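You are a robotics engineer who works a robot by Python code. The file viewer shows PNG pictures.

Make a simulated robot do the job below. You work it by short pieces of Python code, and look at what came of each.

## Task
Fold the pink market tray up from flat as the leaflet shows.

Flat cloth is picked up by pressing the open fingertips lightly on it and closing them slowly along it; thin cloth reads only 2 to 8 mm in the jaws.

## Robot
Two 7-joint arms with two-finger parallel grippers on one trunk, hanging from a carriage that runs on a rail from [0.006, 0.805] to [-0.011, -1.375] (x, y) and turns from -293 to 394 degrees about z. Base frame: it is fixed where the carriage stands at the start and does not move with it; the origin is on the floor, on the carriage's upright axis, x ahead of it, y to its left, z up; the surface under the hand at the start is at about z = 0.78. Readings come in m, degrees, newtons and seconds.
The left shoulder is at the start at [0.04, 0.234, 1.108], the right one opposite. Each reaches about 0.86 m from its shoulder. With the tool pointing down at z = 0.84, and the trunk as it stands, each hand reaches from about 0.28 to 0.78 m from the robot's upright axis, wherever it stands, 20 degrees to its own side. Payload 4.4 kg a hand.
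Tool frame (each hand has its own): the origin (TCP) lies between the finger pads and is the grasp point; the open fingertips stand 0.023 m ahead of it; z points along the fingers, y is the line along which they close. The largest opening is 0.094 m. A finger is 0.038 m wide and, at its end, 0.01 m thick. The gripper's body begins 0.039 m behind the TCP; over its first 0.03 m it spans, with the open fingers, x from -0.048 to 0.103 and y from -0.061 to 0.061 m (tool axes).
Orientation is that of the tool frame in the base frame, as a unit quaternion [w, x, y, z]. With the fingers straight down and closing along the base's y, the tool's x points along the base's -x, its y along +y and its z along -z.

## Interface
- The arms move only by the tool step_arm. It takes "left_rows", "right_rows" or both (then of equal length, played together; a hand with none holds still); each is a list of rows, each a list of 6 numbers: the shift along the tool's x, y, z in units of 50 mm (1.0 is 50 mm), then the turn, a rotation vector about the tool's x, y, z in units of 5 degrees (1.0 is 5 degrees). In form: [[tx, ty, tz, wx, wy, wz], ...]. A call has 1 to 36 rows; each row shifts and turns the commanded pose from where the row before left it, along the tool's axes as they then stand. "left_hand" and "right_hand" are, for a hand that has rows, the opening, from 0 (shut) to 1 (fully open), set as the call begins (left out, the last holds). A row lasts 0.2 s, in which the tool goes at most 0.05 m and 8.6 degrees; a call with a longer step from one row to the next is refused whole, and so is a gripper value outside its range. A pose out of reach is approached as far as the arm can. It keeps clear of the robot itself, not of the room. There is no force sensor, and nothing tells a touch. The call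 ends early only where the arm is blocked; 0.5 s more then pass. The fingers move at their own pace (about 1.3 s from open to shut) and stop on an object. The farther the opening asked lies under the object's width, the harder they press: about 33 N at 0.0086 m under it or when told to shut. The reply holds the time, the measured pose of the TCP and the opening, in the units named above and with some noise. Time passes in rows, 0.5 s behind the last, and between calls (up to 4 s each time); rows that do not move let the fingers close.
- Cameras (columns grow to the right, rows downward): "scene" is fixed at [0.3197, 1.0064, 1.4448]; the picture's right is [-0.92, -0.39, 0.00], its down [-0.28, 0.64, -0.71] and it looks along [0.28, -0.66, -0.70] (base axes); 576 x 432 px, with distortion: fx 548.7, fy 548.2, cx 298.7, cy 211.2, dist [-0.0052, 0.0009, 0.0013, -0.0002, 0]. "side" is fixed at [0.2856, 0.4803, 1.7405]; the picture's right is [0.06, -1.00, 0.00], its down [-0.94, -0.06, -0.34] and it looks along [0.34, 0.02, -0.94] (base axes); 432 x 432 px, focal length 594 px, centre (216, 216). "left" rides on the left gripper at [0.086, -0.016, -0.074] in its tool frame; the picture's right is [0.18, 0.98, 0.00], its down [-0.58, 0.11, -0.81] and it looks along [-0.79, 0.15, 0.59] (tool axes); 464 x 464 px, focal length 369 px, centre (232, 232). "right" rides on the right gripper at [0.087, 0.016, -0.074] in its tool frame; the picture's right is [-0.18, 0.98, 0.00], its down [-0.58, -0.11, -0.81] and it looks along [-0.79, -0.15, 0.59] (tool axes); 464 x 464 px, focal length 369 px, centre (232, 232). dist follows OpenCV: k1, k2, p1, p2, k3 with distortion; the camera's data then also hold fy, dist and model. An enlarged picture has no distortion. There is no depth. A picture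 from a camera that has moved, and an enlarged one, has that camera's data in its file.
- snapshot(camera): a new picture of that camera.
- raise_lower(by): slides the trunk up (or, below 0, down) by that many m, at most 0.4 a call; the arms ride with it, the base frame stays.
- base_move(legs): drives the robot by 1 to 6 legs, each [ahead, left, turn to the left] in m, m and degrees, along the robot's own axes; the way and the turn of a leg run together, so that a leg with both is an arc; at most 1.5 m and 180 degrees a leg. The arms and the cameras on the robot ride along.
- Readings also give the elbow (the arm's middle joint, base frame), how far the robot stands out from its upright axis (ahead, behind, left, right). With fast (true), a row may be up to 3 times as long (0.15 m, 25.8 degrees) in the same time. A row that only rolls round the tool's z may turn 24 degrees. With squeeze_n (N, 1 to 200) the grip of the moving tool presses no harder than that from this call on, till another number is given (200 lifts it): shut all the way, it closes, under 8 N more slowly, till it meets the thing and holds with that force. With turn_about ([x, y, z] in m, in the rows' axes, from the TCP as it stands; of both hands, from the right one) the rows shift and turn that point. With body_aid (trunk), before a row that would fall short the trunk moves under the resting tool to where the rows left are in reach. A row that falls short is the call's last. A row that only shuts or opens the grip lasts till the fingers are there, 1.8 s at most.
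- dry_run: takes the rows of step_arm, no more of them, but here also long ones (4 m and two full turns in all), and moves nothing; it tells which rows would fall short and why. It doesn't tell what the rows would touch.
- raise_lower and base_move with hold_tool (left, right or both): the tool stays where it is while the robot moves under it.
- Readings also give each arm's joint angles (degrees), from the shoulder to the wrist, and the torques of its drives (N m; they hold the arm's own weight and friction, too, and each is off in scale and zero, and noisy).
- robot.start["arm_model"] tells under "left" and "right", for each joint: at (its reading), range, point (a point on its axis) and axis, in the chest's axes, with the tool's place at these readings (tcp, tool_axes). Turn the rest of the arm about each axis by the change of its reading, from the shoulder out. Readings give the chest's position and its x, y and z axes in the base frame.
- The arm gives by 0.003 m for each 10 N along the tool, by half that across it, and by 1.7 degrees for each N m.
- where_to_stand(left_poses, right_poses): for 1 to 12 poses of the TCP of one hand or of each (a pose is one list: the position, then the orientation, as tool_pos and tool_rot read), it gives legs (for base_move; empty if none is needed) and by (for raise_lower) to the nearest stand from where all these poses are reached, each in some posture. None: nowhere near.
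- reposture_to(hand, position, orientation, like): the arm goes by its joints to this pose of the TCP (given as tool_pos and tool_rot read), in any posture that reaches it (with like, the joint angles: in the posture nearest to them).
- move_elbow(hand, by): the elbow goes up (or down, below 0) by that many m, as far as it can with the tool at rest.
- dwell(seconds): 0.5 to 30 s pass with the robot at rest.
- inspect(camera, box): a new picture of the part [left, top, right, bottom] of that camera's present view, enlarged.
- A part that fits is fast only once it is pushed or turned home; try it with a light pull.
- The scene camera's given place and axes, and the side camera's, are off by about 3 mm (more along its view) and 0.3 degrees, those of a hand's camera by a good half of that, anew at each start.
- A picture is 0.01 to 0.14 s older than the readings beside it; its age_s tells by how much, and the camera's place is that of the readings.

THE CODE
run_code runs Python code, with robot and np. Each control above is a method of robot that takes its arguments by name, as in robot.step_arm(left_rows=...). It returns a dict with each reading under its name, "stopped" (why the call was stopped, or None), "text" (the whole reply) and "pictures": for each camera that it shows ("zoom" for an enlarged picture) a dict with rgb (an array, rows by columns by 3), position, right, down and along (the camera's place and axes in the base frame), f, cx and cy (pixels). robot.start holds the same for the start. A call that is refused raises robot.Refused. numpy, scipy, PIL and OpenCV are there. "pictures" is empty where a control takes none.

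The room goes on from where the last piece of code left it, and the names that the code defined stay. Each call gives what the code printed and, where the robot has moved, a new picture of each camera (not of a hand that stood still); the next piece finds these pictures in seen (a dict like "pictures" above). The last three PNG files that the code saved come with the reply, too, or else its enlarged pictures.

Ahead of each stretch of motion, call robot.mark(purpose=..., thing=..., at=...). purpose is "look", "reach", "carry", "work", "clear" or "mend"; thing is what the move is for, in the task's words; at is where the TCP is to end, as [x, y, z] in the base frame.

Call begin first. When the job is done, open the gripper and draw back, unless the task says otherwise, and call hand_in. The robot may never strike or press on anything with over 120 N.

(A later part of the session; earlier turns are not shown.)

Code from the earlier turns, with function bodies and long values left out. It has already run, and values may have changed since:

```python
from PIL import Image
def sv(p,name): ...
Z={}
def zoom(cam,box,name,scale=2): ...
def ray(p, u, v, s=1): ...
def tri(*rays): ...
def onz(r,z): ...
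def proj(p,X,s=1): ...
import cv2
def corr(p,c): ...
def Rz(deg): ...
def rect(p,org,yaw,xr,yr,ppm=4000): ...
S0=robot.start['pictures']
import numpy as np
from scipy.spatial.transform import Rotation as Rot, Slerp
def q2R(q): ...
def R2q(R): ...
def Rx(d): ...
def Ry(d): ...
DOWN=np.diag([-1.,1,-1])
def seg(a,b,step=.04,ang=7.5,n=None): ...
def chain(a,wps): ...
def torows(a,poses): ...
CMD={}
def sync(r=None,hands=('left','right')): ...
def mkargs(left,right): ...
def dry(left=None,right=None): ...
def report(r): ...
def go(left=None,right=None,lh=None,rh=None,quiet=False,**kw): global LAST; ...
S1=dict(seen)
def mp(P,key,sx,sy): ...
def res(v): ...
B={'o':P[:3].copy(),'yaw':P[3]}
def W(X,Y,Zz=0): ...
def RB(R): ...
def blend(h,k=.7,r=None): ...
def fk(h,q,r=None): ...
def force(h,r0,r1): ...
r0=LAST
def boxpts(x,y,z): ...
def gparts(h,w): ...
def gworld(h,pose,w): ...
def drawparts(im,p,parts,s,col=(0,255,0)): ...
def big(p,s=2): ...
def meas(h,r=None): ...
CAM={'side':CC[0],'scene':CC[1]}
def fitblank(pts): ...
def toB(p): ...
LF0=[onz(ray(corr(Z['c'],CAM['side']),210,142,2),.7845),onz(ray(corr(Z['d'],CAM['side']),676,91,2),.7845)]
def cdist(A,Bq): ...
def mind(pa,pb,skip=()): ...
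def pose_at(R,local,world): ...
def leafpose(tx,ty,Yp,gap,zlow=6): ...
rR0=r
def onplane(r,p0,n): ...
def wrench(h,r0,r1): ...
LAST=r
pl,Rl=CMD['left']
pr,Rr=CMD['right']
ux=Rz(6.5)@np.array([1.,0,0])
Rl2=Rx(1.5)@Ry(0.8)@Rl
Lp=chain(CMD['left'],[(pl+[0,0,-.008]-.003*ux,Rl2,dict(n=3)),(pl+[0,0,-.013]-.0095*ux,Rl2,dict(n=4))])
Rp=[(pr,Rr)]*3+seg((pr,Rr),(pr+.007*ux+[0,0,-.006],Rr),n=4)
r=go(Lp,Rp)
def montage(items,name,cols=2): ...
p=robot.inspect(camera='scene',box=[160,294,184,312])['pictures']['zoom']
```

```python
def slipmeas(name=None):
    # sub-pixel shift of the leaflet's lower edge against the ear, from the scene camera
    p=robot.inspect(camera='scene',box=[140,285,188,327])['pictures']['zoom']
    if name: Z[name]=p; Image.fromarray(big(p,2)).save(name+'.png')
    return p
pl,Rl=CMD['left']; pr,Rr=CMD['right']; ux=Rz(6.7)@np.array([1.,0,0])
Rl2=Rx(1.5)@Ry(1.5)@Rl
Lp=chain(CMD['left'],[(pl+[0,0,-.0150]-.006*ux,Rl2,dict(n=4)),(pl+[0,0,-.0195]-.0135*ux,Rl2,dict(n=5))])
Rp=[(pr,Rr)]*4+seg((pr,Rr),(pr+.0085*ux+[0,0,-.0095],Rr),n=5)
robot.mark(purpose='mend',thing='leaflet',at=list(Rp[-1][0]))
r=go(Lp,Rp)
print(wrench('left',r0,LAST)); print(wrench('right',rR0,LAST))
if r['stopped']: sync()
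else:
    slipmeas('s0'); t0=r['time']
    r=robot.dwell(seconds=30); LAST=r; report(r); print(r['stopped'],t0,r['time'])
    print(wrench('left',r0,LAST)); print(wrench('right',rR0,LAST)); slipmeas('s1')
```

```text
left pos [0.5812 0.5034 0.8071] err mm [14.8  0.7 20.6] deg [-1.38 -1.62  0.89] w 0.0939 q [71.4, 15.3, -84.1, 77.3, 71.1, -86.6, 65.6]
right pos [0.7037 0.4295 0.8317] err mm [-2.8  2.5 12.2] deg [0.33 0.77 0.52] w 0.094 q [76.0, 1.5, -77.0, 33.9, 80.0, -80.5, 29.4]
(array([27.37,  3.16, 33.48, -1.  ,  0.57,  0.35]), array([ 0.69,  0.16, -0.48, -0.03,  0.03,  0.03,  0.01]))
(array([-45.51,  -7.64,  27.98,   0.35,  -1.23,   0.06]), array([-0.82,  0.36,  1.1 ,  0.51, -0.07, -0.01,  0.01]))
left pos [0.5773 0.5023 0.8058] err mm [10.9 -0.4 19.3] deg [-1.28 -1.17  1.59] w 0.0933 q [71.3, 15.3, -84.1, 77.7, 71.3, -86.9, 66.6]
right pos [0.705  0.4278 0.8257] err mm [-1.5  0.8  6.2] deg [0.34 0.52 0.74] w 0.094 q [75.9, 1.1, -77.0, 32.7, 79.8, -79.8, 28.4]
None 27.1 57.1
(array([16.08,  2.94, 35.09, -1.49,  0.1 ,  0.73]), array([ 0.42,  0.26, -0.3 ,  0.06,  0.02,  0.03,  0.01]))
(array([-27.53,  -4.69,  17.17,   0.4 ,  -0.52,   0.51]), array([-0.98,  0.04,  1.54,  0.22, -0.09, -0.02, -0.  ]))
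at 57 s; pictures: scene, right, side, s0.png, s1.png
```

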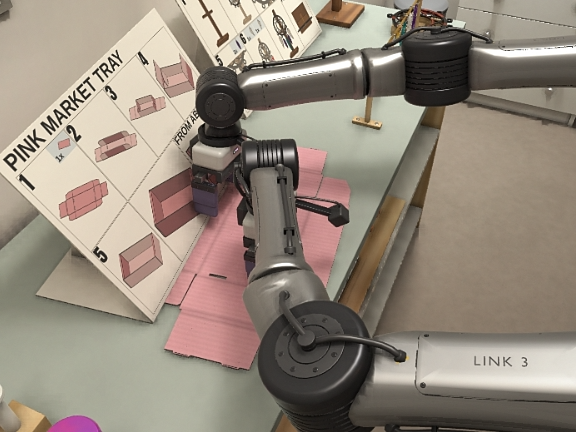

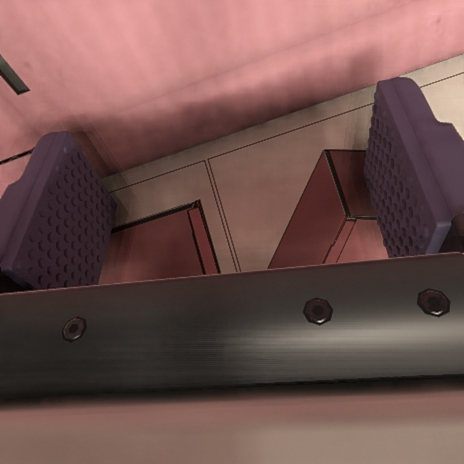

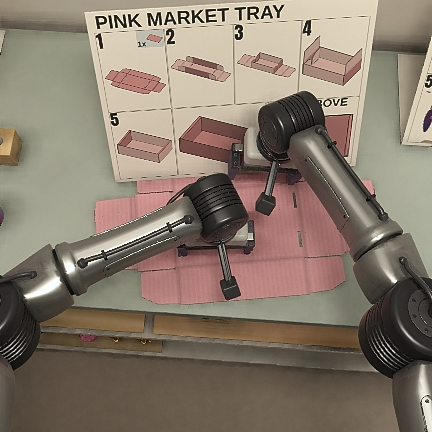

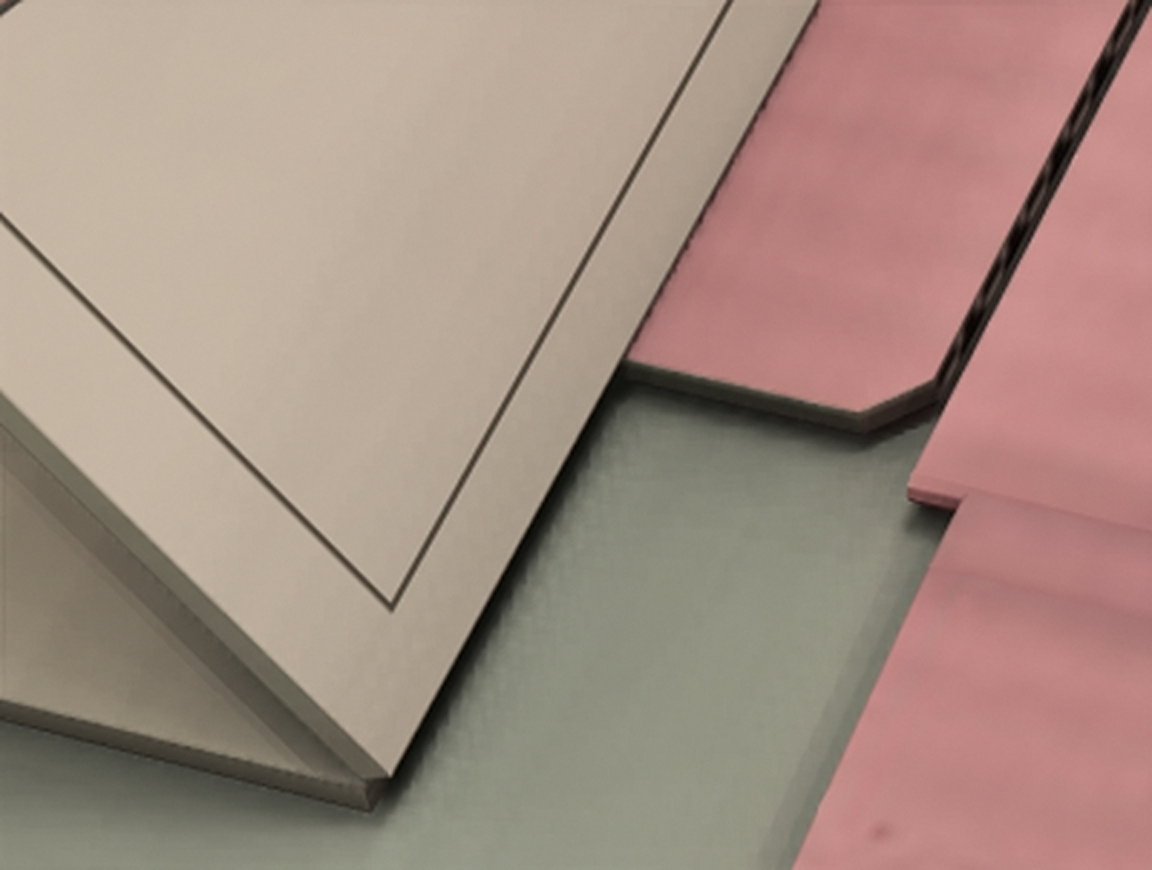

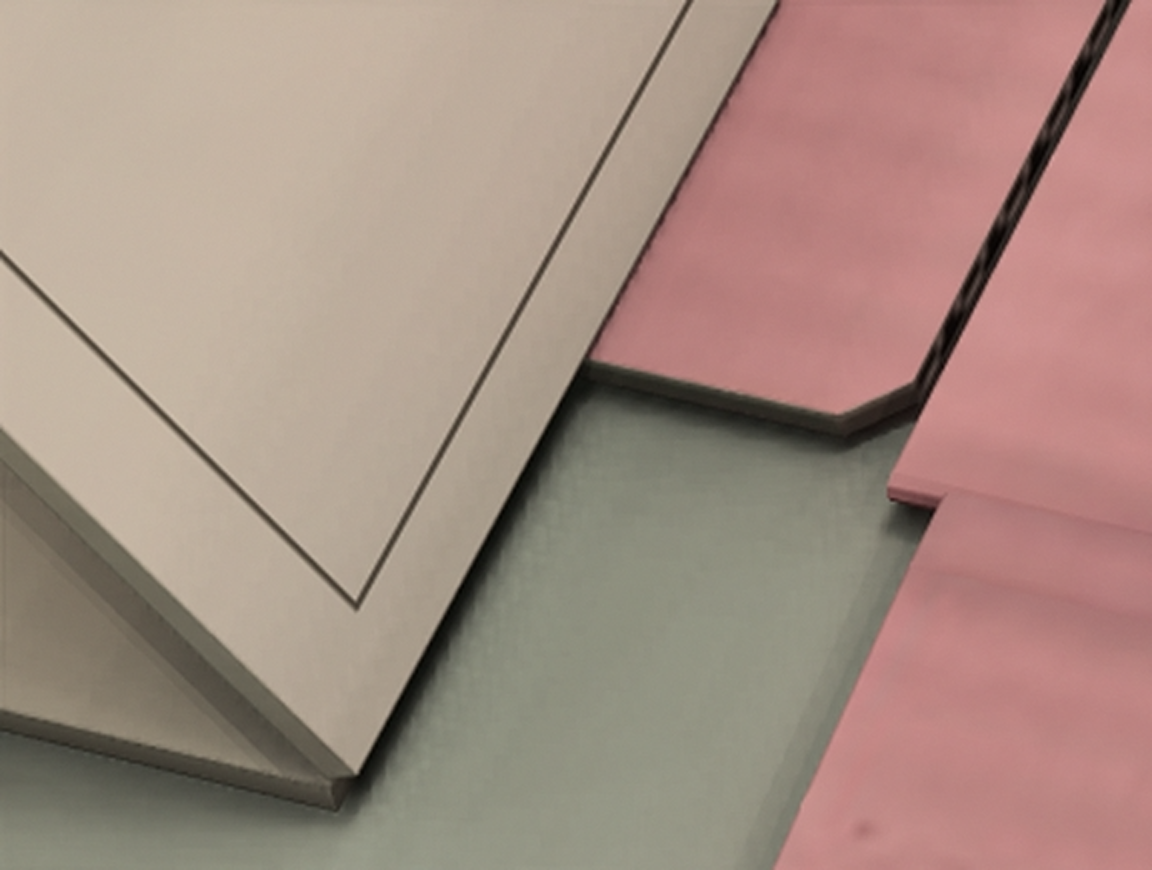

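```python
zoom('side',[80,150,240,310],'c5'); zoom('side',[270,110,430,270],'d5'); zoom('scene',[220,90,380,210],'f5')
```

```text
at 60 s; pictures: c5.png, d5.png, f5.png
```

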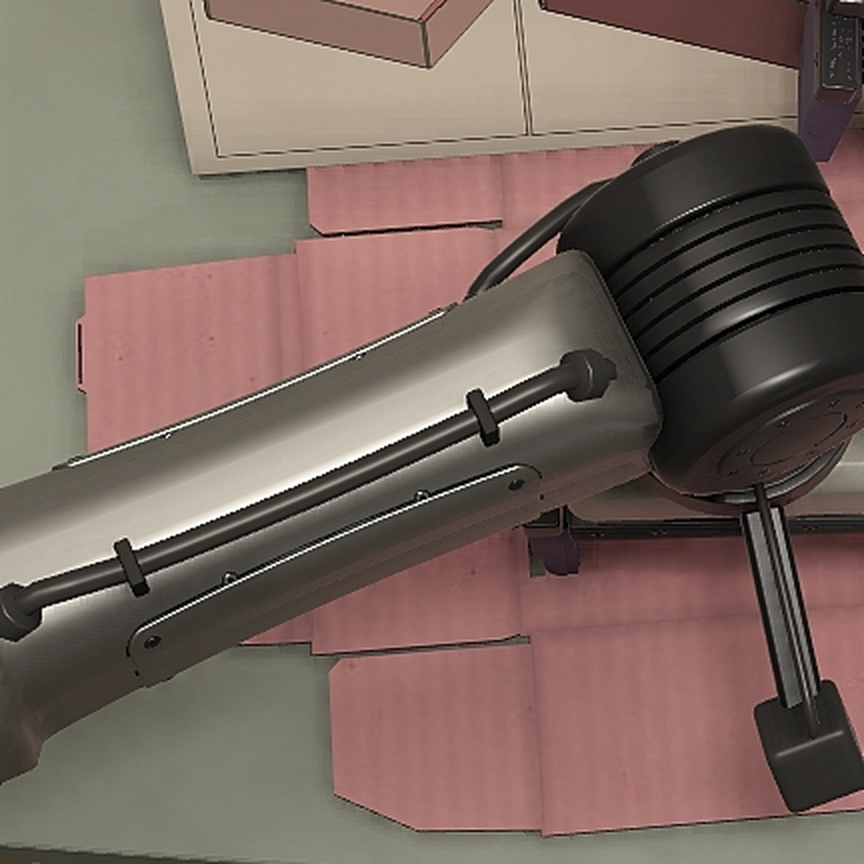

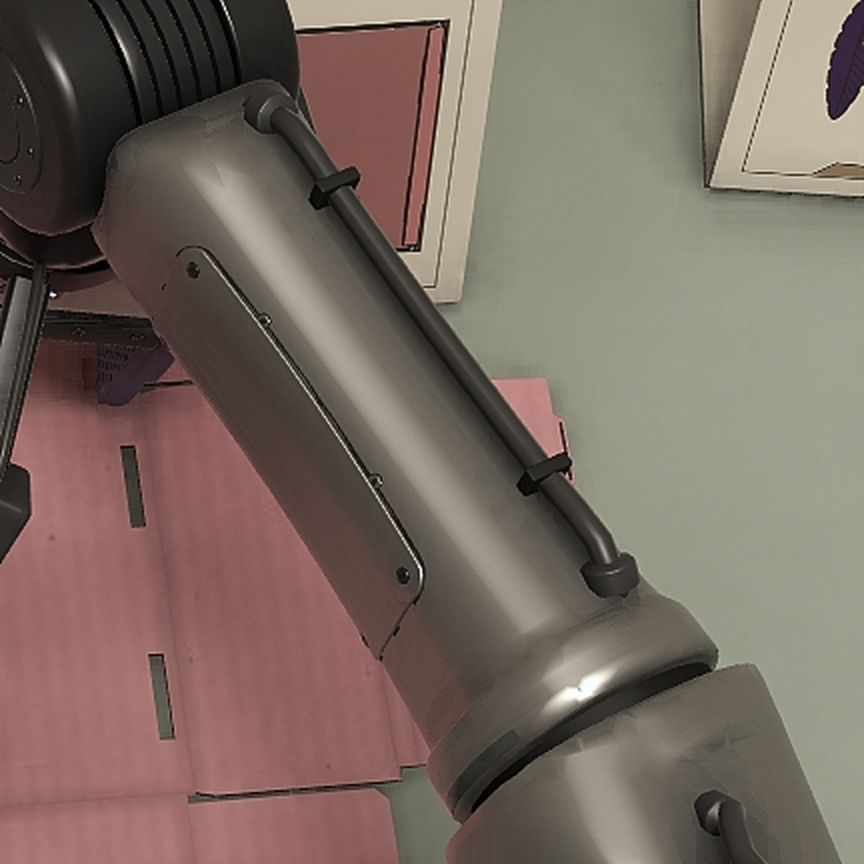

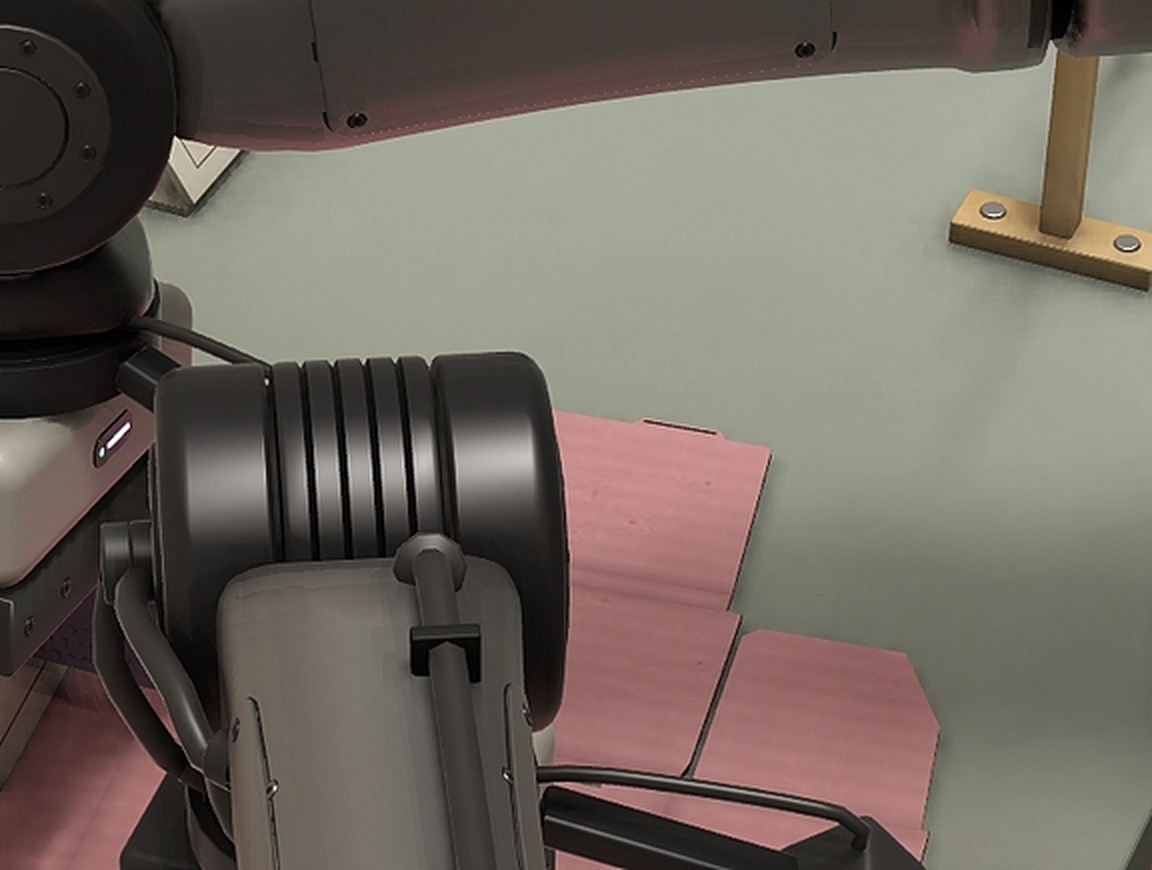

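```python
fitblank([('c5','side',85,279,'iw',1,1),('c5','side',295,241,'ow',1,1),('c5','side',313,655,'ow',-1,1),('c5','side',334,795,'c1',-1,1),('c5','side',543,836,'lw',-1,1),('d5','side',546,378,'iw',1,-1),('d5','side',402,780,'ow',-1,-1),('f5','scene',771,449,'iw',-1,-1),('f5','scene',906,653,'c1',-1,-1)])
LF=[onz(ray(corr(Z['c5'],CAM['side']),193,175,2),.7848),onz(ray(corr(Z['d5'],CAM['side']),461,301,2),.7848)]
print(LF,toB(LF[0]),toB(LF[1]),'2nd leaflet corner',onz(ray(corr(Z['d5'],CAM['side']),707,187,2),.7848))
def mkleaf(LF):
    a,b=LF; u=(a-b)/np.linalg.norm(a-b); n=np.array([u[1],-u[0],0])
    return {'leaf':np.array([c+n*dx+[0,0,dz] for c in (a,b) for dx,dz in ((0,0),(.1485,.2572),(.19,-.005))])}
leaf=mkleaf(LF)
ang=np.linspace(0,2*np.pi,9)[:-1]
obst={'rack':boxpts((515,590),(-200,112),(780,920)),'bottle':np.array([[.603+.037*np.cos(t),.897+.037*np.sin(t),z] for t in ang for z in (.78,.97)]),
      'leaf2':np.array([[x_,y_,z_] for y_ in (-.25,.17) for x_,z_ in ((.765,.78),(.915,1.04),(.96,.78))])}
bot=tri(ray(S1['left'],223,250),ray(corr(S0['scene'],CAM['scene']),72,440)); print('bottle top',bot)
print(toB(meas('left')[0]),toB(meas('right')[0]))
GL=(W(78.5,195,23+12),RB(Rz(-90+1.5)@Ry(-0)@DOWN)); GR=(W(77,-196,23+12),RB(Rz(90-1.5)@DOWN))
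GL=(GL[0],RB(Ry(-7)@Rz(-90+1.5)@DOWN)); GR=(GR[0],RB(Ry(-7)@Rz(90-1.5)@DOWN))
GL=(W(78.5,195,12)-GL[1][:,2]*.023,GL[1]); GR=(W(77,-196,12)-GR[1][:,2]*.023,GR[1])
ml,mr=meas('left'),meas('right')
Lp=chain(CMD['left'],[(ml[0]+[0,0,-.008],ml[1],dict(n=2)),(ml[0]+[0,.004,.012],ml[1],dict(n=2)),(GL[0]+[-.03,-.03,.03],Rz(16)@GL[1],dict(n=10)),(GL[0],GL[1],dict(n=4))])
Rp=chain(CMD['right'],[(mr[0]+[-.004,0,0],mr[1],dict(n=2)),(mr[0]+[-.03,-.015,.012],mr[1],dict(n=2)),(GR[0]+[-.03,.03,.03],Rz(-20)@GR[1],dict(n=10)),(GR[0],GR[1],dict(n=4))])
for i,(a,b) in enumerate(zip(Lp,Rp)):
    w=max(0,.094-.0145*(i-4)) if i>4 else .094
    ga,gb=gworld('left',a,w),gworld('right',b,w)
    print(i,[ (float(m[0]),)+m[1:] for m in (mind(ga,gb),mind(ga,{**leaf,**obst}),mind(gb,{**leaf,**obst}))])
dry(Lp,Rp);
```

```text
[0.6149 0.465  8.3721] 1.5719882896645458
[array([0.6775, 0.6801, 0.7848]), array([0.735 , 0.2644, 0.7848])] [ 93.3092 203.6981   1.4888] [  89.6662 -215.9198    1.4888] 2nd leaflet corner [0.7812 0.1829 0.7848]
bottle top (array([0.5989, 0.8923, 0.9214]), [0.0018397518709001575, 0.0018397518709001098])
[-31.7209  42.3632  22.4888] [ 83.771  -49.9361  42.3888]
0 [(20.7, 'grey', 'cam'), (99.8, 'box', 'leaf'), (0.0, 'tipp', 'leaf')]
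1 [(17.9, 'grey', 'cam'), (98.6, 'box', 'leaf'), (2.0, 'tipp', 'leaf')]
2 [(24.6, 'grey', 'cam'), (101.6, 'tipp', 'leaf'), (17.0, 'tipp', 'leaf')]
3 [(32.2, 'grey', 'cam'), (101.9, 'tipp', 'leaf'), (32.0, 'tipp', 'leaf')]
4 [(43.6, 'grey', 'finp'), (88.5, 'tipp', 'leaf'), (27.4, 'tipm', 'leaf')]
5 [(58.6, 'finm', 'finp'), (77.9, 'tipp', 'leaf'), (24.3, 'tipm', 'leaf')]
6 [(80.2, 'wrist', 'wrist'), (69.8, 'tipp', 'leaf'), (22.9, 'tipm', 'leaf')]
7 [(95.1, 'wrist', 'wrist'), (64.0, 'tipp', 'leaf'), (23.2, 'tipm', 'leaf')]
8 [(113.6, 'wrist', 'wrist'), (60.5, 'tipp', 'leaf'), (25.2, 'tipm', 'leaf')]
9 [(131.4, 'wrist', 'wrist'), (58.8, 'tipp', 'leaf'), (28.7, 'tipm', 'leaf')]
10 [(147.3, 'wrist', 'wrist'), (58.6, 'tipp', 'leaf'), (33.5, 'tipm', 'leaf')]
11 [(166.0, 'wrist', 'wrist'), (56.9, 'tipp', 'leaf'), (37.0, 'tipm', 'leaf')]
12 [(187.7, 'wrist', 'wrist'), (53.2, 'tipp', 'leaf'), (38.6, 'tipm', 'leaf')]
13 [(208.8, 'wrist', 'wrist'), (49.8, 'tipp', 'leaf'), (40.4, 'tipm', 'leaf')]
14 [(223.9, 'wrist', 'wrist'), (39.6, 'tipp', 'leaf'), (32.2, 'tipm', 'leaf')]
15 [(239.6, 'wrist', 'wrist'), (29.5, 'tipp', 'leaf'), (24.1, 'tipm', 'leaf')]
16 [(256.1, 'wrist', 'wrist'), (19.5, 'tipp', 'leaf'), (16.0, 'tipm', 'leaf')]
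17 [(273.4, 'wrist', 'wrist'), (9.5, 'tipp', 'leaf'), (8.1, 'tipm', 'leaf')]
every row is in reach
at 62 s; pictures: scene, side
```

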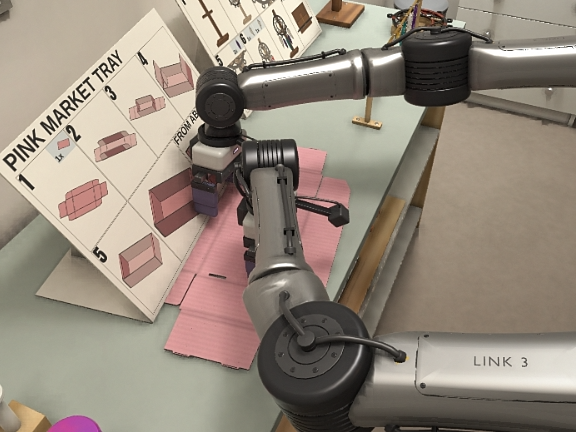

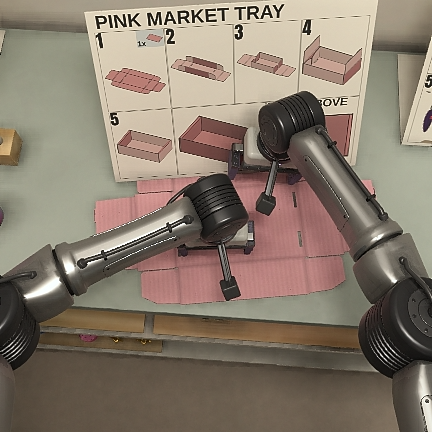

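```python
robot.mark(purpose='mend',thing='leaflet and tray blank',at=list(GR[0]))
r=go(Lp[:4],Rp[:4]); blend('left',.6); blend('right',.6)
Lp2=chain(CMD['left'],[(GL[0]+[-.03,-.03,.03],Rz(16)@GL[1],dict(n=10)),(GL[0],GL[1],dict(n=4))])
Rp2=chain(CMD['right'],[(GR[0]+[-.03,.03,.03],Rz(-20)@GR[1],dict(n=11)),(GR[0],GR[1],dict(n=3))])
r=go(Lp2,Rp2,lh=0,rh=0); rF=r
print(r['left_elbow'],r['right_elbow'])
```

```text
left pos [0.5781 0.505  0.8167] err mm [ 0.8 -1.3 -1.1] deg [-0.11 -0.01 -0.12] w 0.0939 q [72.0, 15.7, -83.3, 78.3, 71.7, -87.9, 66.3]
right pos [0.6749 0.4128 0.8383] err mm [-0.1  0.   0.6] deg [ 0.12 -0.19 -0.48] w 0.094 q [74.4, 10.6, -76.7, 52.4, 78.5, -82.0, 38.8]
left pos [0.6616 0.6681 0.8167] err mm [ 0.3 -0.9 -1.4] deg [0.2  0.19 0.22] w 0.0001 q [76.9, 27.3, -88.7, 67.3, 75.6, -76.9, -39.2]
right pos [0.7163 0.2819 0.8197] err mm [-0.5  0.   1.6] deg [-0.05  0.25 -0.05] w 0.0 q [76.4, 18.4, -83.9, 47.6, 76.6, -76.4, -66.3]
[0.374, 0.8445, 1.032] [0.4043, 0.1436, 1.0276]
at 68 s; pictures: scene, right, left, side
```

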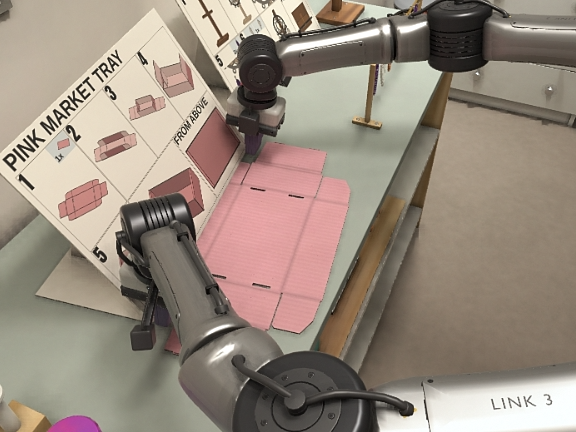

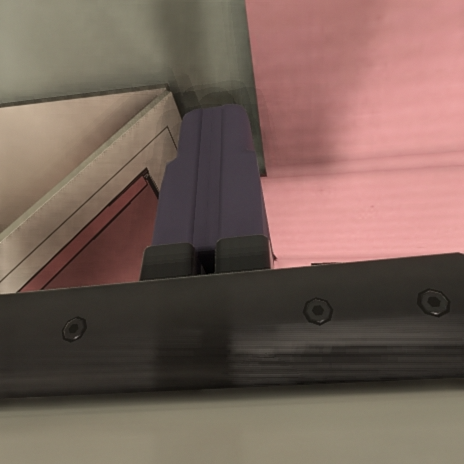

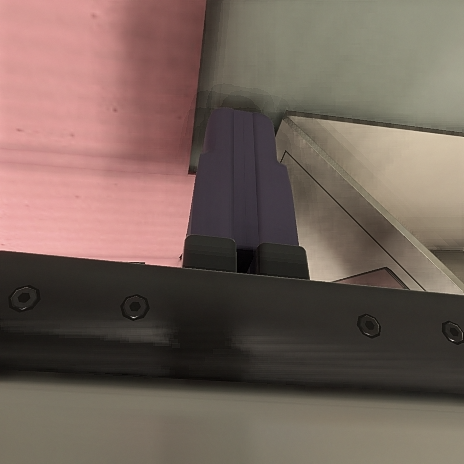

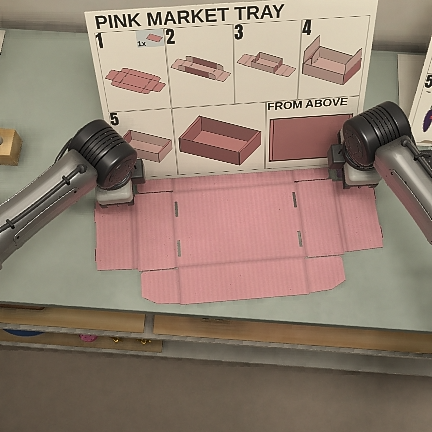

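```python
T=2.3
def panels(a=None):
    """outline of each panel in the blank frame (mm, z=0 is the floor's top); angles in degrees"""
    a=a or {}; g=lambda k:a.get(k,0.); out={}
    def rot(pts,p0,axis,deg):
        return (pts-p0)@Rot.from_rotvec(np.array(axis,float)*np.radians(deg)).as_matrix().T+p0
    zc=-T/2
    out['base']=np.array([[66.8,107.7,0],[66.8,-107.7,0],[-66.8,-107.7,0],[-66.8,107.7,0]])
    for sx,nx in ((1,'F'),(-1,'N')):
        wall=np.array([[66.8*sx,105.4,0],[129.5*sx,105.4,0],[129.5*sx,-105.4,0],[66.8*sx,-105.4,0]])
        f=lambda q:rot(q,np.array([66.8*sx,0,zc]),(0,-sx,0),g(nx))
        out[nx]=f(wall)
        for sy,ny in ((1,'L'),(-1,'R')):
            ear=np.array([[70,105.4,0],[70,163,0],[73.7,167,0],[111.9,167,0],[125.1,141.9,0],[127.8,105.4,0]])*[sx,sy,1]
            out['e'+nx+ny]=f(rot(ear,np.array([0,105.4*sy,zc]),(sy,0,0),g('e'+nx+ny)))
    for sy,ny in ((1,'L'),(-1,'R')):
        m=np.array([1,sy,1])
        f1=lambda q:rot(q,np.array([0,107.7*sy,zc]),(sy,0,0),g('o'+ny))
        f2=lambda q:f1(rot(q,np.array([0,171.5*sy,zc]),(sy,0,0),g('r'+ny)))
        f3=lambda q:f2(rot(q,np.array([0,178.2*sy,zc]),(sy,0,0),g('i'+ny)))
        out['o'+ny]=f1(np.array([[67.9,107.7,0],[67.9,171.8,0],[-67.9,171.8,0],[-67.9,107.7,0]])*m)
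        out['r'+ny]=f2(np.array([[64.2,171.5,0],[64.2,178.2,0],[-64.2,178.2,0],[-64.2,171.5,0]])*m)
        out['i'+ny]=f3(np.array([[64,178.2,0],[60.8,238.7,0],[48,238.7,0],[46,241.8,0],[24,241.8,0],[22,238.7,0],[-22,238.7,0],[-24,241.8,0],[-46,241.8,0],[-48,238.7,0],[-60.8,238.7,0],[-64,178.2,0]])*m)
        for sx in (1,-1): out['s%d%s'%(sx,ny)]=np.array([[21.3,99.5,0],[49.1,99.5,0],[49.1,104,0],[21.3,104,0]])*[sx,sy,1]
    return out
def toW(q): return np.asarray(q)/1000@Rz(B['yaw']).T+B['o']
def cam_of(name,p): return corr(p,CAM[name]) if name in CAM else p
def poly(im,p,pts,s,col,closed=True):
    n=len(pts)
    for i in range(n if closed else n-1):
        L=np.linspace(pts[i],pts[(i+1)%n],12); ok=(L-np.array(p['position']))@np.array(p['along'])>.01
        uv=proj(p,L[ok],s) if ok.sum()>1 else None
        if uv is not None: cv2.polylines(im,[np.round(uv*8).astype(np.int32)],False,col,1,cv2.LINE_AA,3)
def overlay(cam,box,name,a=None,s=2,hands=(),extra=()):
    p=robot.inspect(camera=cam,box=box)['pictures']['zoom']; Z[name]=p; q=cam_of(cam,p); im=big(p,s)
    for k,v in panels(a).items(): poly(im,q,toW(v),s,(0,90,255))
    for h in hands:
        g=gworld(h,meas(h),LAST[h+'_gripper_width']); drawparts(im,q,{k:g[k] for k in ('tipp','tipm')},s)
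    for e in extra: poly(im,q,np.array(e),s,(255,255,0),False)
    Image.fromarray(im).save(name+'.png'); return p
overlay('left',[130,30,350,250],'a',hands=['left'],extra=[LF]); overlay('right',[110,20,330,240],'b',hands=['right'],extra=[LF]);
```

```text
at 70 s; pictures: a.png, b.png
```

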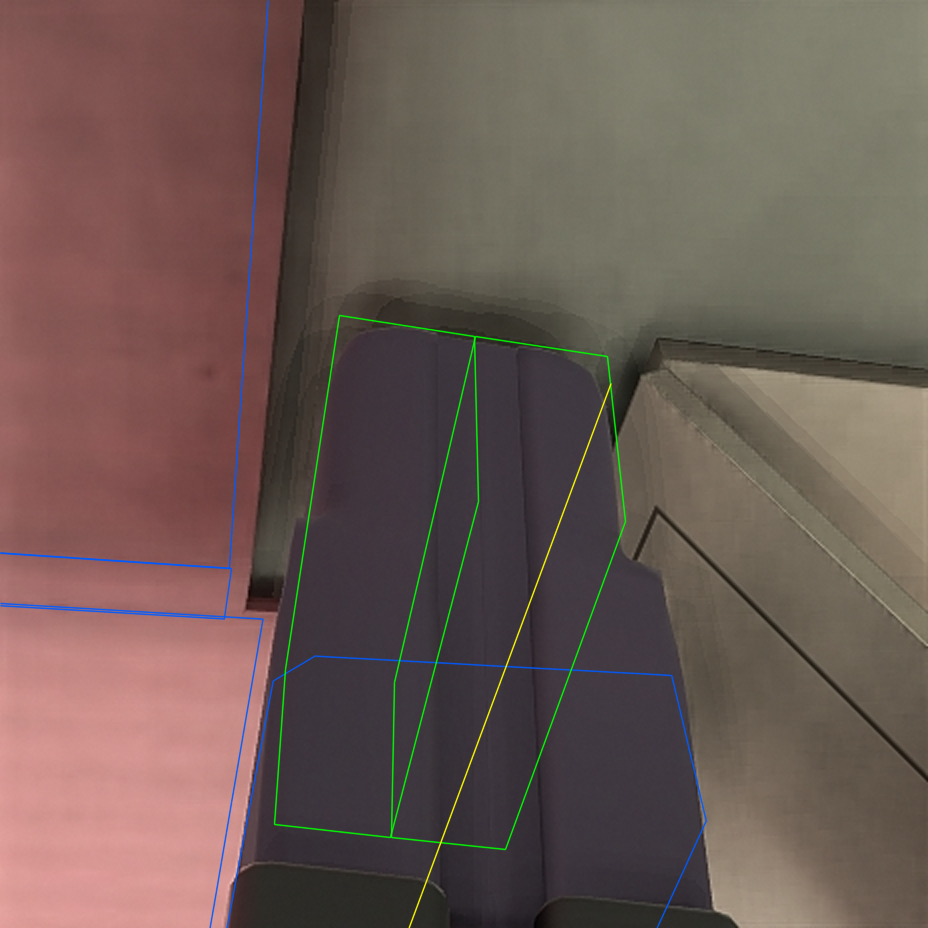

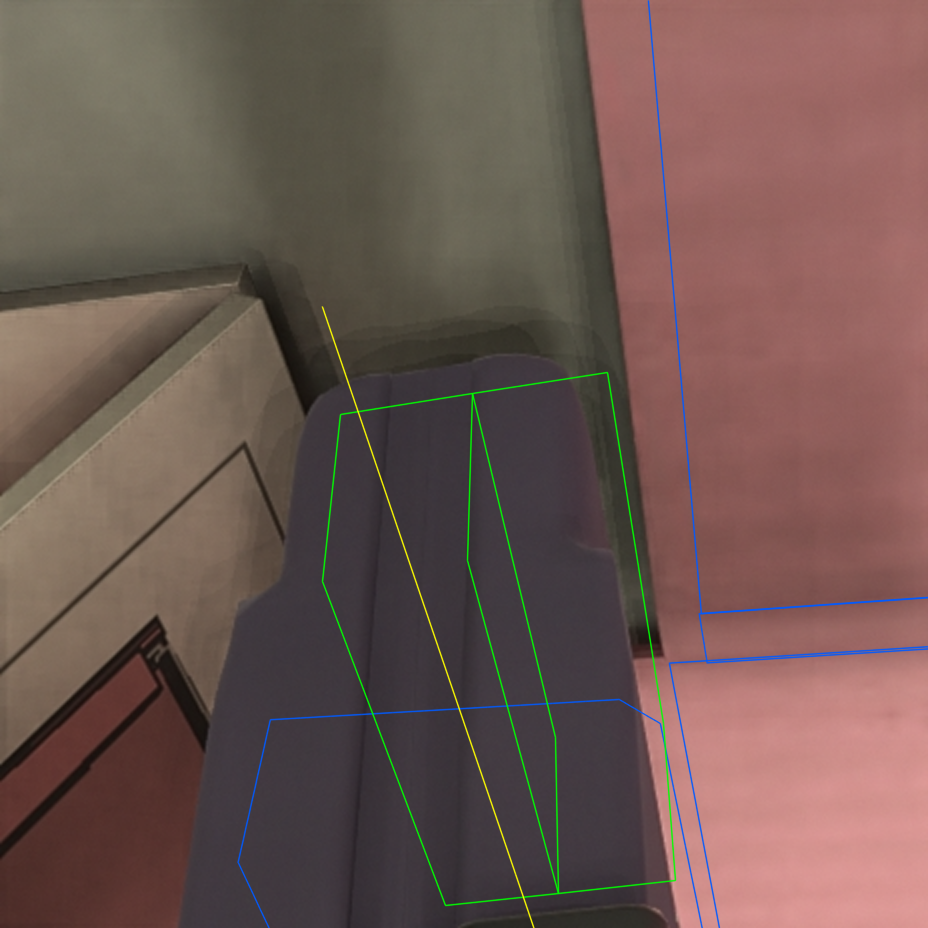

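```python
HC={'left':(-.0002,.0007),'right':(.00325,.0031)}
def cam_of(name,p):
    if name in CAM: return corr(p,CAM[name])
    q=dict(p); q['position']=np.array(p['position'])+HC[name][0]*np.array(p['right'])+HC[name][1]*np.array(p['down']); return q
pa,pb=cam_of('left',Z['a']),cam_of('right',Z['b'])
for nm,p,uv,z in [('L step',pa,(246,610),.7842),('L edge',pa,(303,0),.7842),('L leaf',pa,(641,375),.7857),('R step',pb,(664,656),.7842),('R edge',pb,(583,0),.7842),('R leaf',pb,(261,298),.7857)]:
    print(nm,toB(onz(ray(p,*uv,2),z)))
for h in ('left','right'):
    g=gworld(h,meas(h),0); t=np.vstack([g['tipp'],g['tipm']]); t=t[np.argsort(t[:,2])[:8]]; print(h,toB(t).min(0),toB(t).max(0))
```

```text
L step [ 65.9702 172.7182   0.8888]
L edge [ 63.3705 229.9595   0.8888]
L leaf [ 95.3393 204.6121   2.3888]
R step [  65.4464 -169.0091    0.8888]
R edge [  62.4488 -231.8384    0.8888]
R leaf [  91.8478 -214.0379    2.3888]
left [ 68.0681 174.936    9.3454] [ 89.0514 213.5099  11.7598]
right [  65.9717 -215.1973   12.3182] [  86.8494 -176.6694   14.7782]
at 70 s; pictures: none, as the robot has not moved
```

```python
sh=Rz(B['yaw'])@np.array([.0017,.0015,0]); B['o']=B['o']+sh
for k in CAM: CAM[k]=CAM[k].copy(); CAM[k][:3]+=sh
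LF=[q+sh for q in LF]; LF0=[q+sh for q in LF0]; leaf=mkleaf(LF)
blend('left',.7); blend('right',.7)
ZT=.7805
def tippose(X,Y,z,R):
    t=W(X,Y,0); t[2]=z; return (t-R[:,2]*.023,R)
RL=RB(Ry(-3)@Rz(-90+1.2)@DOWN); RR=RB(Ry(-3)@Rz(90-1.7)@DOWN)
GL=tippose(78.8,193.5,ZT-.0005,RL); GR=tippose(76.9,-194,ZT-.0005,RR)
robot.mark(purpose='mend',thing='leaflet and tray blank',at=list(GR[0]))
r=go(chain(CMD['left'],[(GL[0]+[0,0,.008],RL,dict(n=1)),(GL[0],RL,dict(n=3))]),chain(CMD['right'],[(GR[0]+[0,0,.008],RR,dict(n=1)),(GR[0],RR,dict(n=3))]))
print(wrench('left',rF,LAST)[0],wrench('right',rF,LAST)[0])
```

```text
left pos [0.6646 0.6693 0.8042] err mm [-0.3 -0.2  1.2] deg [ 0.15 -0.07 -0.4 ] w 0.0001 q [75.8, 25.1, -88.0, 61.6, 78.3, -78.2, -44.2]
right pos [0.7208 0.2846 0.8038] err mm [ 1.3 -1.2  0.8] deg [-0.16 -0.51  0.22] w 0.0 q [75.7, 13.9, -83.6, 38.5, 77.8, -77.9, -71.1]
[ 2.14  0.88  0.7  -0.11  0.39 -0.  ] [-8.26 -3.52  4.02  0.45 -1.4   0.05]
at 72 s; pictures: scene, right, left, side
```

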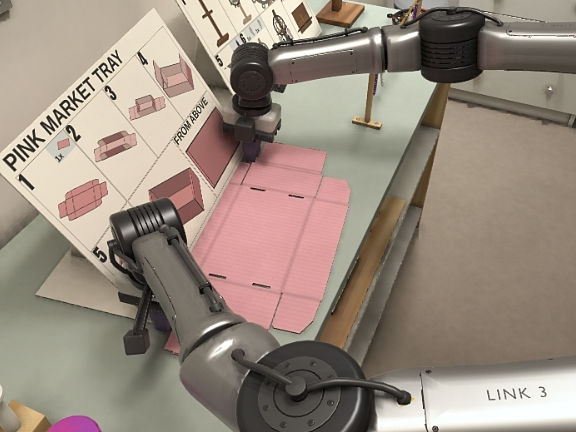

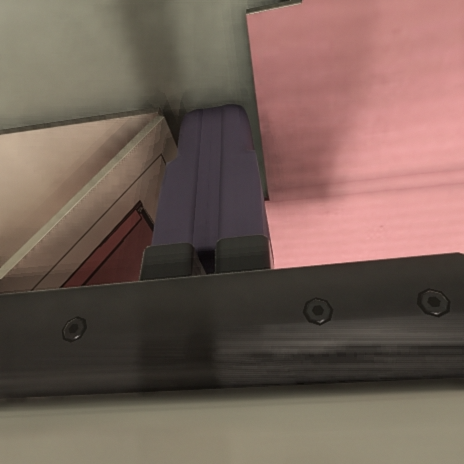

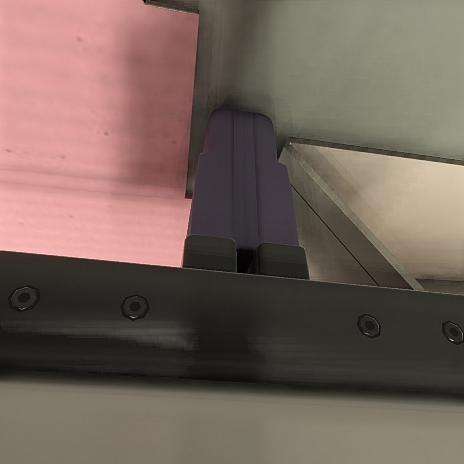

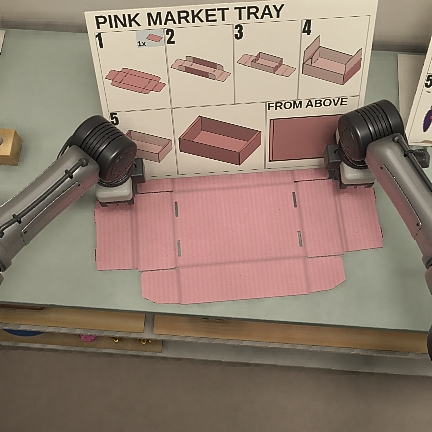

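```python
ux=Rz(B['yaw'])@np.array([1.,0,0])
pl,Rl=CMD['left']; pr,Rr=CMD['right']
robot.mark(purpose='mend',thing='leaflet and tray blank',at=list(pr))
r=go(seg((pl,Rl),(pl+[0,0,-.004]-.0012*ux,Rl),n=2),seg((pr,Rr),(pr+[0,0,-.004]-.0012*ux,Rr),n=2),quiet=True)
r=go([CMD['left']]*4,[CMD['right']]*4,lh=.0195/.094,rh=.0165/.094)
print(wrench('left',rF,LAST)[0],wrench('right',rF,LAST)[0])
zoom('left',[150,70,330,250],'a'); zoom('right',[120,60,300,240],'b');
```

```text
left pos [0.6691 0.6693 0.8044] err mm [5.4 0.  5.4] deg [ 0.2  -0.56 -0.56] w 0.0126 q [75.7, 25.2, -88.0, 61.7, 78.0, -77.9, -44.3]
right pos [0.7233 0.2865 0.8033] err mm [5.  0.8 4.3] deg [-0.07 -0.58  0.06] w 0.0099 q [75.6, 13.7, -83.5, 38.0, 77.7, -77.6, -71.4]
[ 3.32  1.27  5.72 -0.14 -0.31 -0.05] [-3.65 -3.57  8.83  0.53 -1.35  0.08]
at 78 s; pictures: scene, right, left, side, a.png, b.png
```

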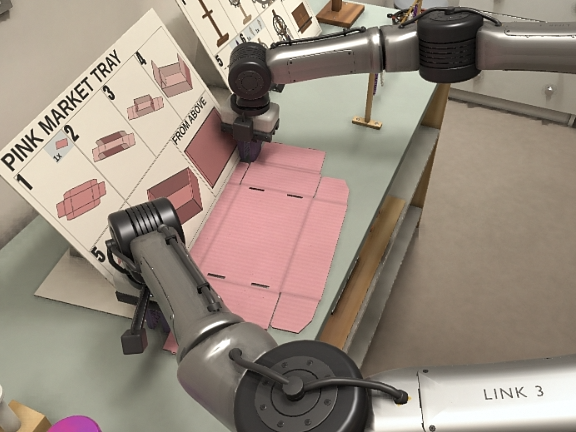

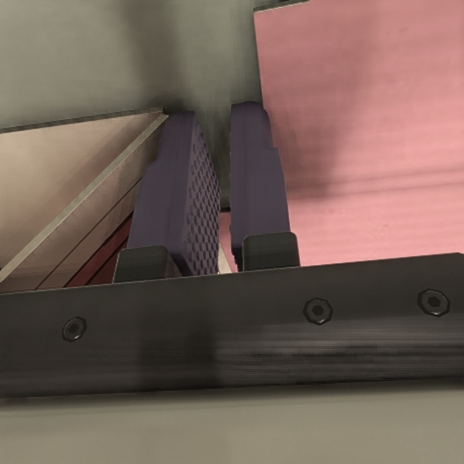

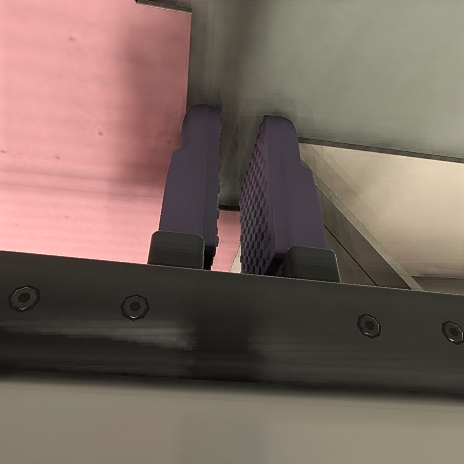

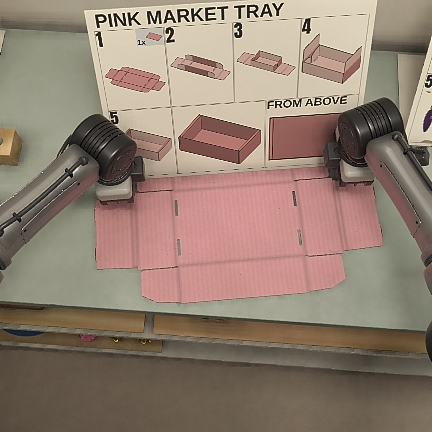

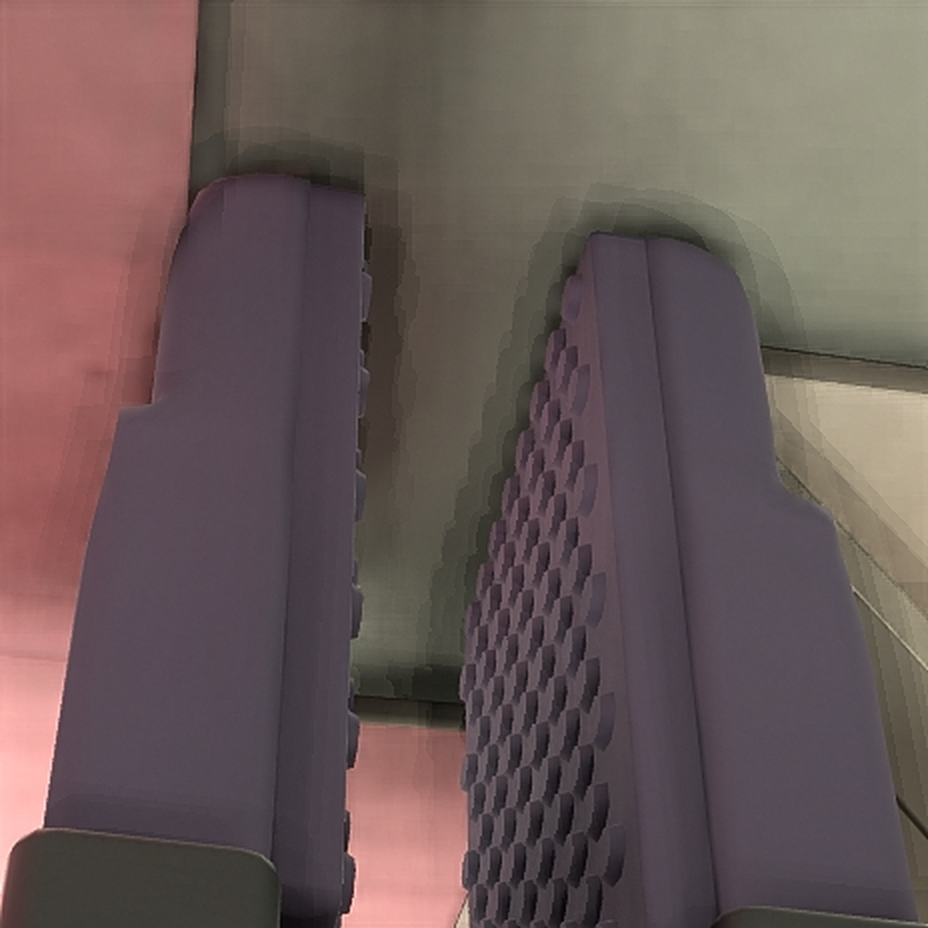

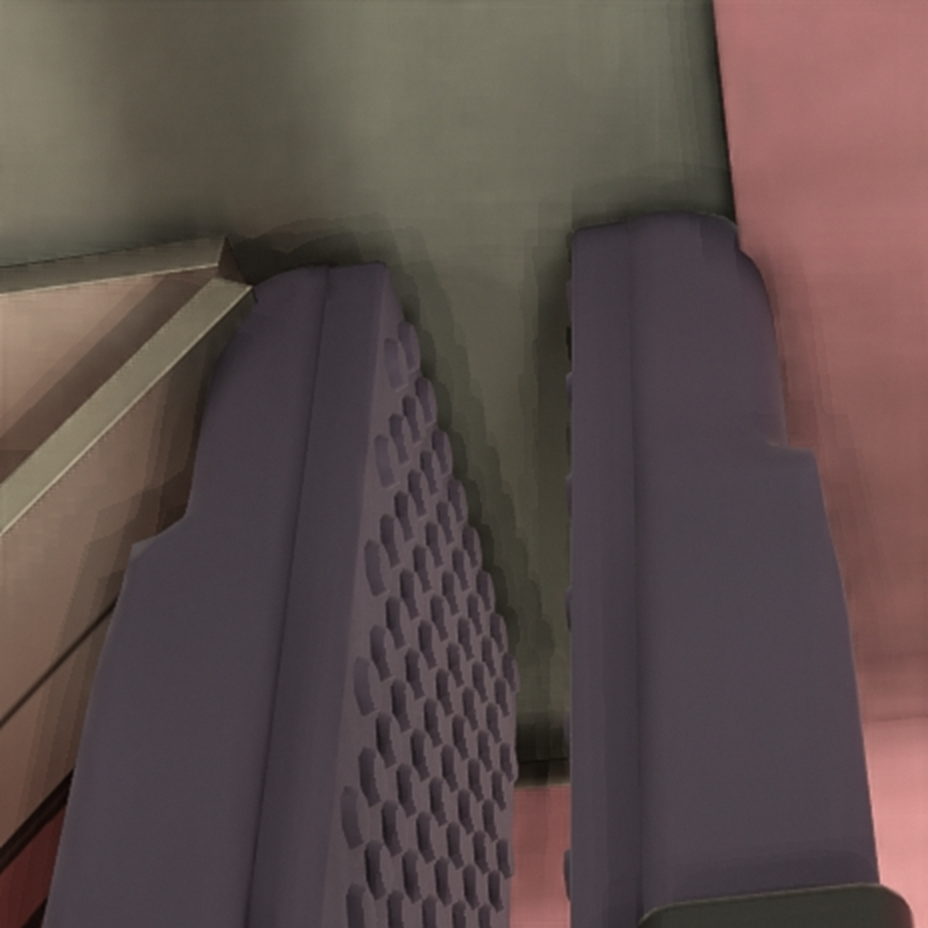

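```python
def wd(h): return LAST[h+'_gripper_width']
hist=[]
def spread(left=None,right=None,n=30,over=.011):
    r=go(left or [CMD['left']]*n,right or [CMD['right']]*n,lh=(wd('left')+over)/.094,rh=(wd('right')+over)/.094,quiet=True)
    hist.append((r['time'],wd('left'),wd('right')))
    print(r['time'],'w',wd('left'),wd('right'),'err L',np.round((meas('left')[0]-CMD['left'][0])*1000,1),'R',np.round((meas('right')[0]-CMD['right'][0])*1000,1),'z',r['left_tool_pos'][2],r['right_tool_pos'][2])
    return r
robot.mark(purpose='mend',thing='leaflet and tray blank',at=list(CMD['right'][0]))
spread(n=10)
if LAST['left_tool_pos'][2]<.806 and LAST['right_tool_pos'][2]<.8055:
    spread(n=36); spread(n=36)
```

```text
85.5 w 0.0146 0.0113 err L [4.5 1.3 4.6] R [4.6 0.7 4.5] z 0.8036 0.8035
97.7 w 0.0166 0.0135 err L [3.  1.1 5.5] R [ 5.2 -1.1  5.3] z 0.8045 0.8043
109.9 w 0.0189 0.0155 err L [2.8 1.  5.5] R [ 5.  -1.   5.3] z 0.8045 0.8043
at 110 s; pictures: scene, right, left, side
```

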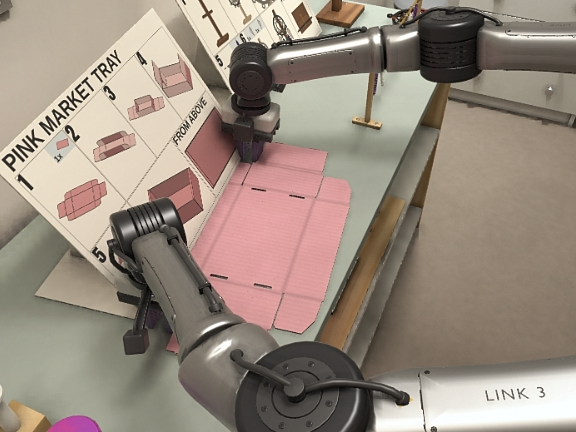

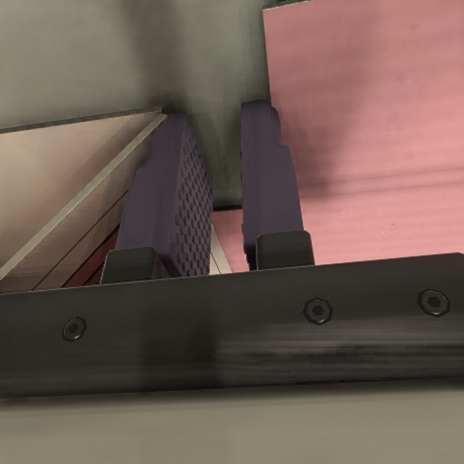

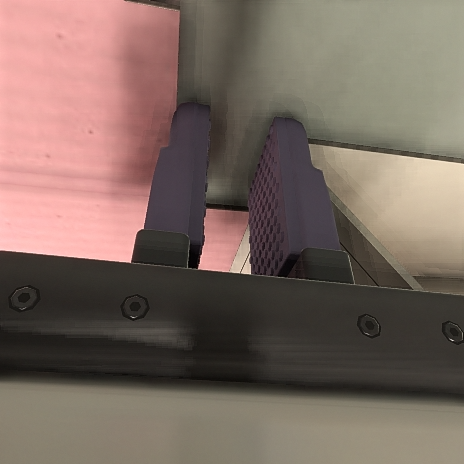

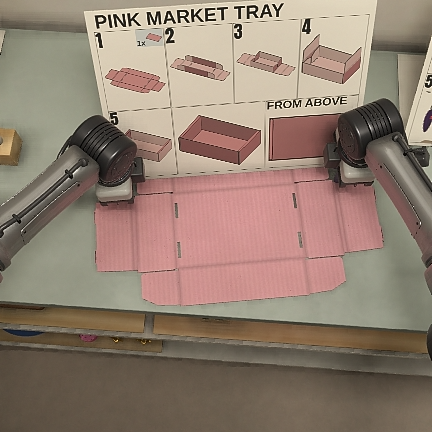

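```python
def foot(h):
    p,R=meas(h); s=1 if h=='left' else -1
    return p+R@np.array([0,s*(wd(h)/2+.0085),.019])
u0=(LF0[0]-LF0[1]); u0[2]=0; u0/=np.linalg.norm(u0); n0=np.array([u0[1],-u0[0],0])
def footerr(h): return (foot(h)-LF0[0])@n0
print(footerr('left'),footerr('right'))
fl,fr=foot('left'),foot('right'); u=(fl-fr); u[2]=0; u/=np.linalg.norm(u); dyaw=np.degrees(np.arctan2(np.cross(u,u0)[2],u@u0)); print(dyaw)
c=(fl+fr)/2+np.array([u[1],-u[0],0])*.05
tr=-n0*((Rz(dyaw)@((fl+fr)/2-c)+c-LF0[0])@n0)-n0*.002
tg={}
for h in ('left','right'):
    p,R=CMD[h]; tip=p+R[:,2]*.023
    R2=Rz(dyaw)@Rz(B['yaw'])@Ry(3.0)@Rz(-B['yaw'])@R
    tip2=Rz(dyaw)@(tip-c)+c+tr+[0,0,-.0008]
    tg[h]=(tip2-R2[:,2]*.023,R2); print(h,tg[h][0]-p)
robot.mark(purpose='mend',thing='leaflet and tray blank',at=list(tg['right'][0]))
spread(seg(CMD['left'],tg['left'],n=36),seg(CMD['right'],tg['right'],n=36),over=.012)
print(footerr('left'),footerr('right')); report(LAST)
```

```text
-0.005791491290842496 0.02645357856826872
-4.735388114751689
left [ 0.0044  0.0069 -0.0008]
right [-0.0274  0.0037 -0.0008]
117.6 w 0.0206 0.0171 err L [1.2 0.1 7.1] R [ 4.4 -0.5  7.5] z 0.8053 0.8057
-0.002635373661271869 -0.001360164868382788
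left pos [0.6694 0.6763 0.8053] err mm [1.2 0.1 7.1] deg [ 0.1  -0.4  -0.38] w 0.0206 q [76.8, 24.3, -89.1, 58.1, 82.0, -79.6, -52.0]
right pos [0.6952 0.2888 0.8057] err mm [ 4.4 -0.5  7.5] deg [-0.22 -1.22 -0.07] w 0.0171 q [75.9, 18.8, -85.8, 50.2, 79.2, -80.2, -59.2]
at 118 s; pictures: scene, right, left, side
```

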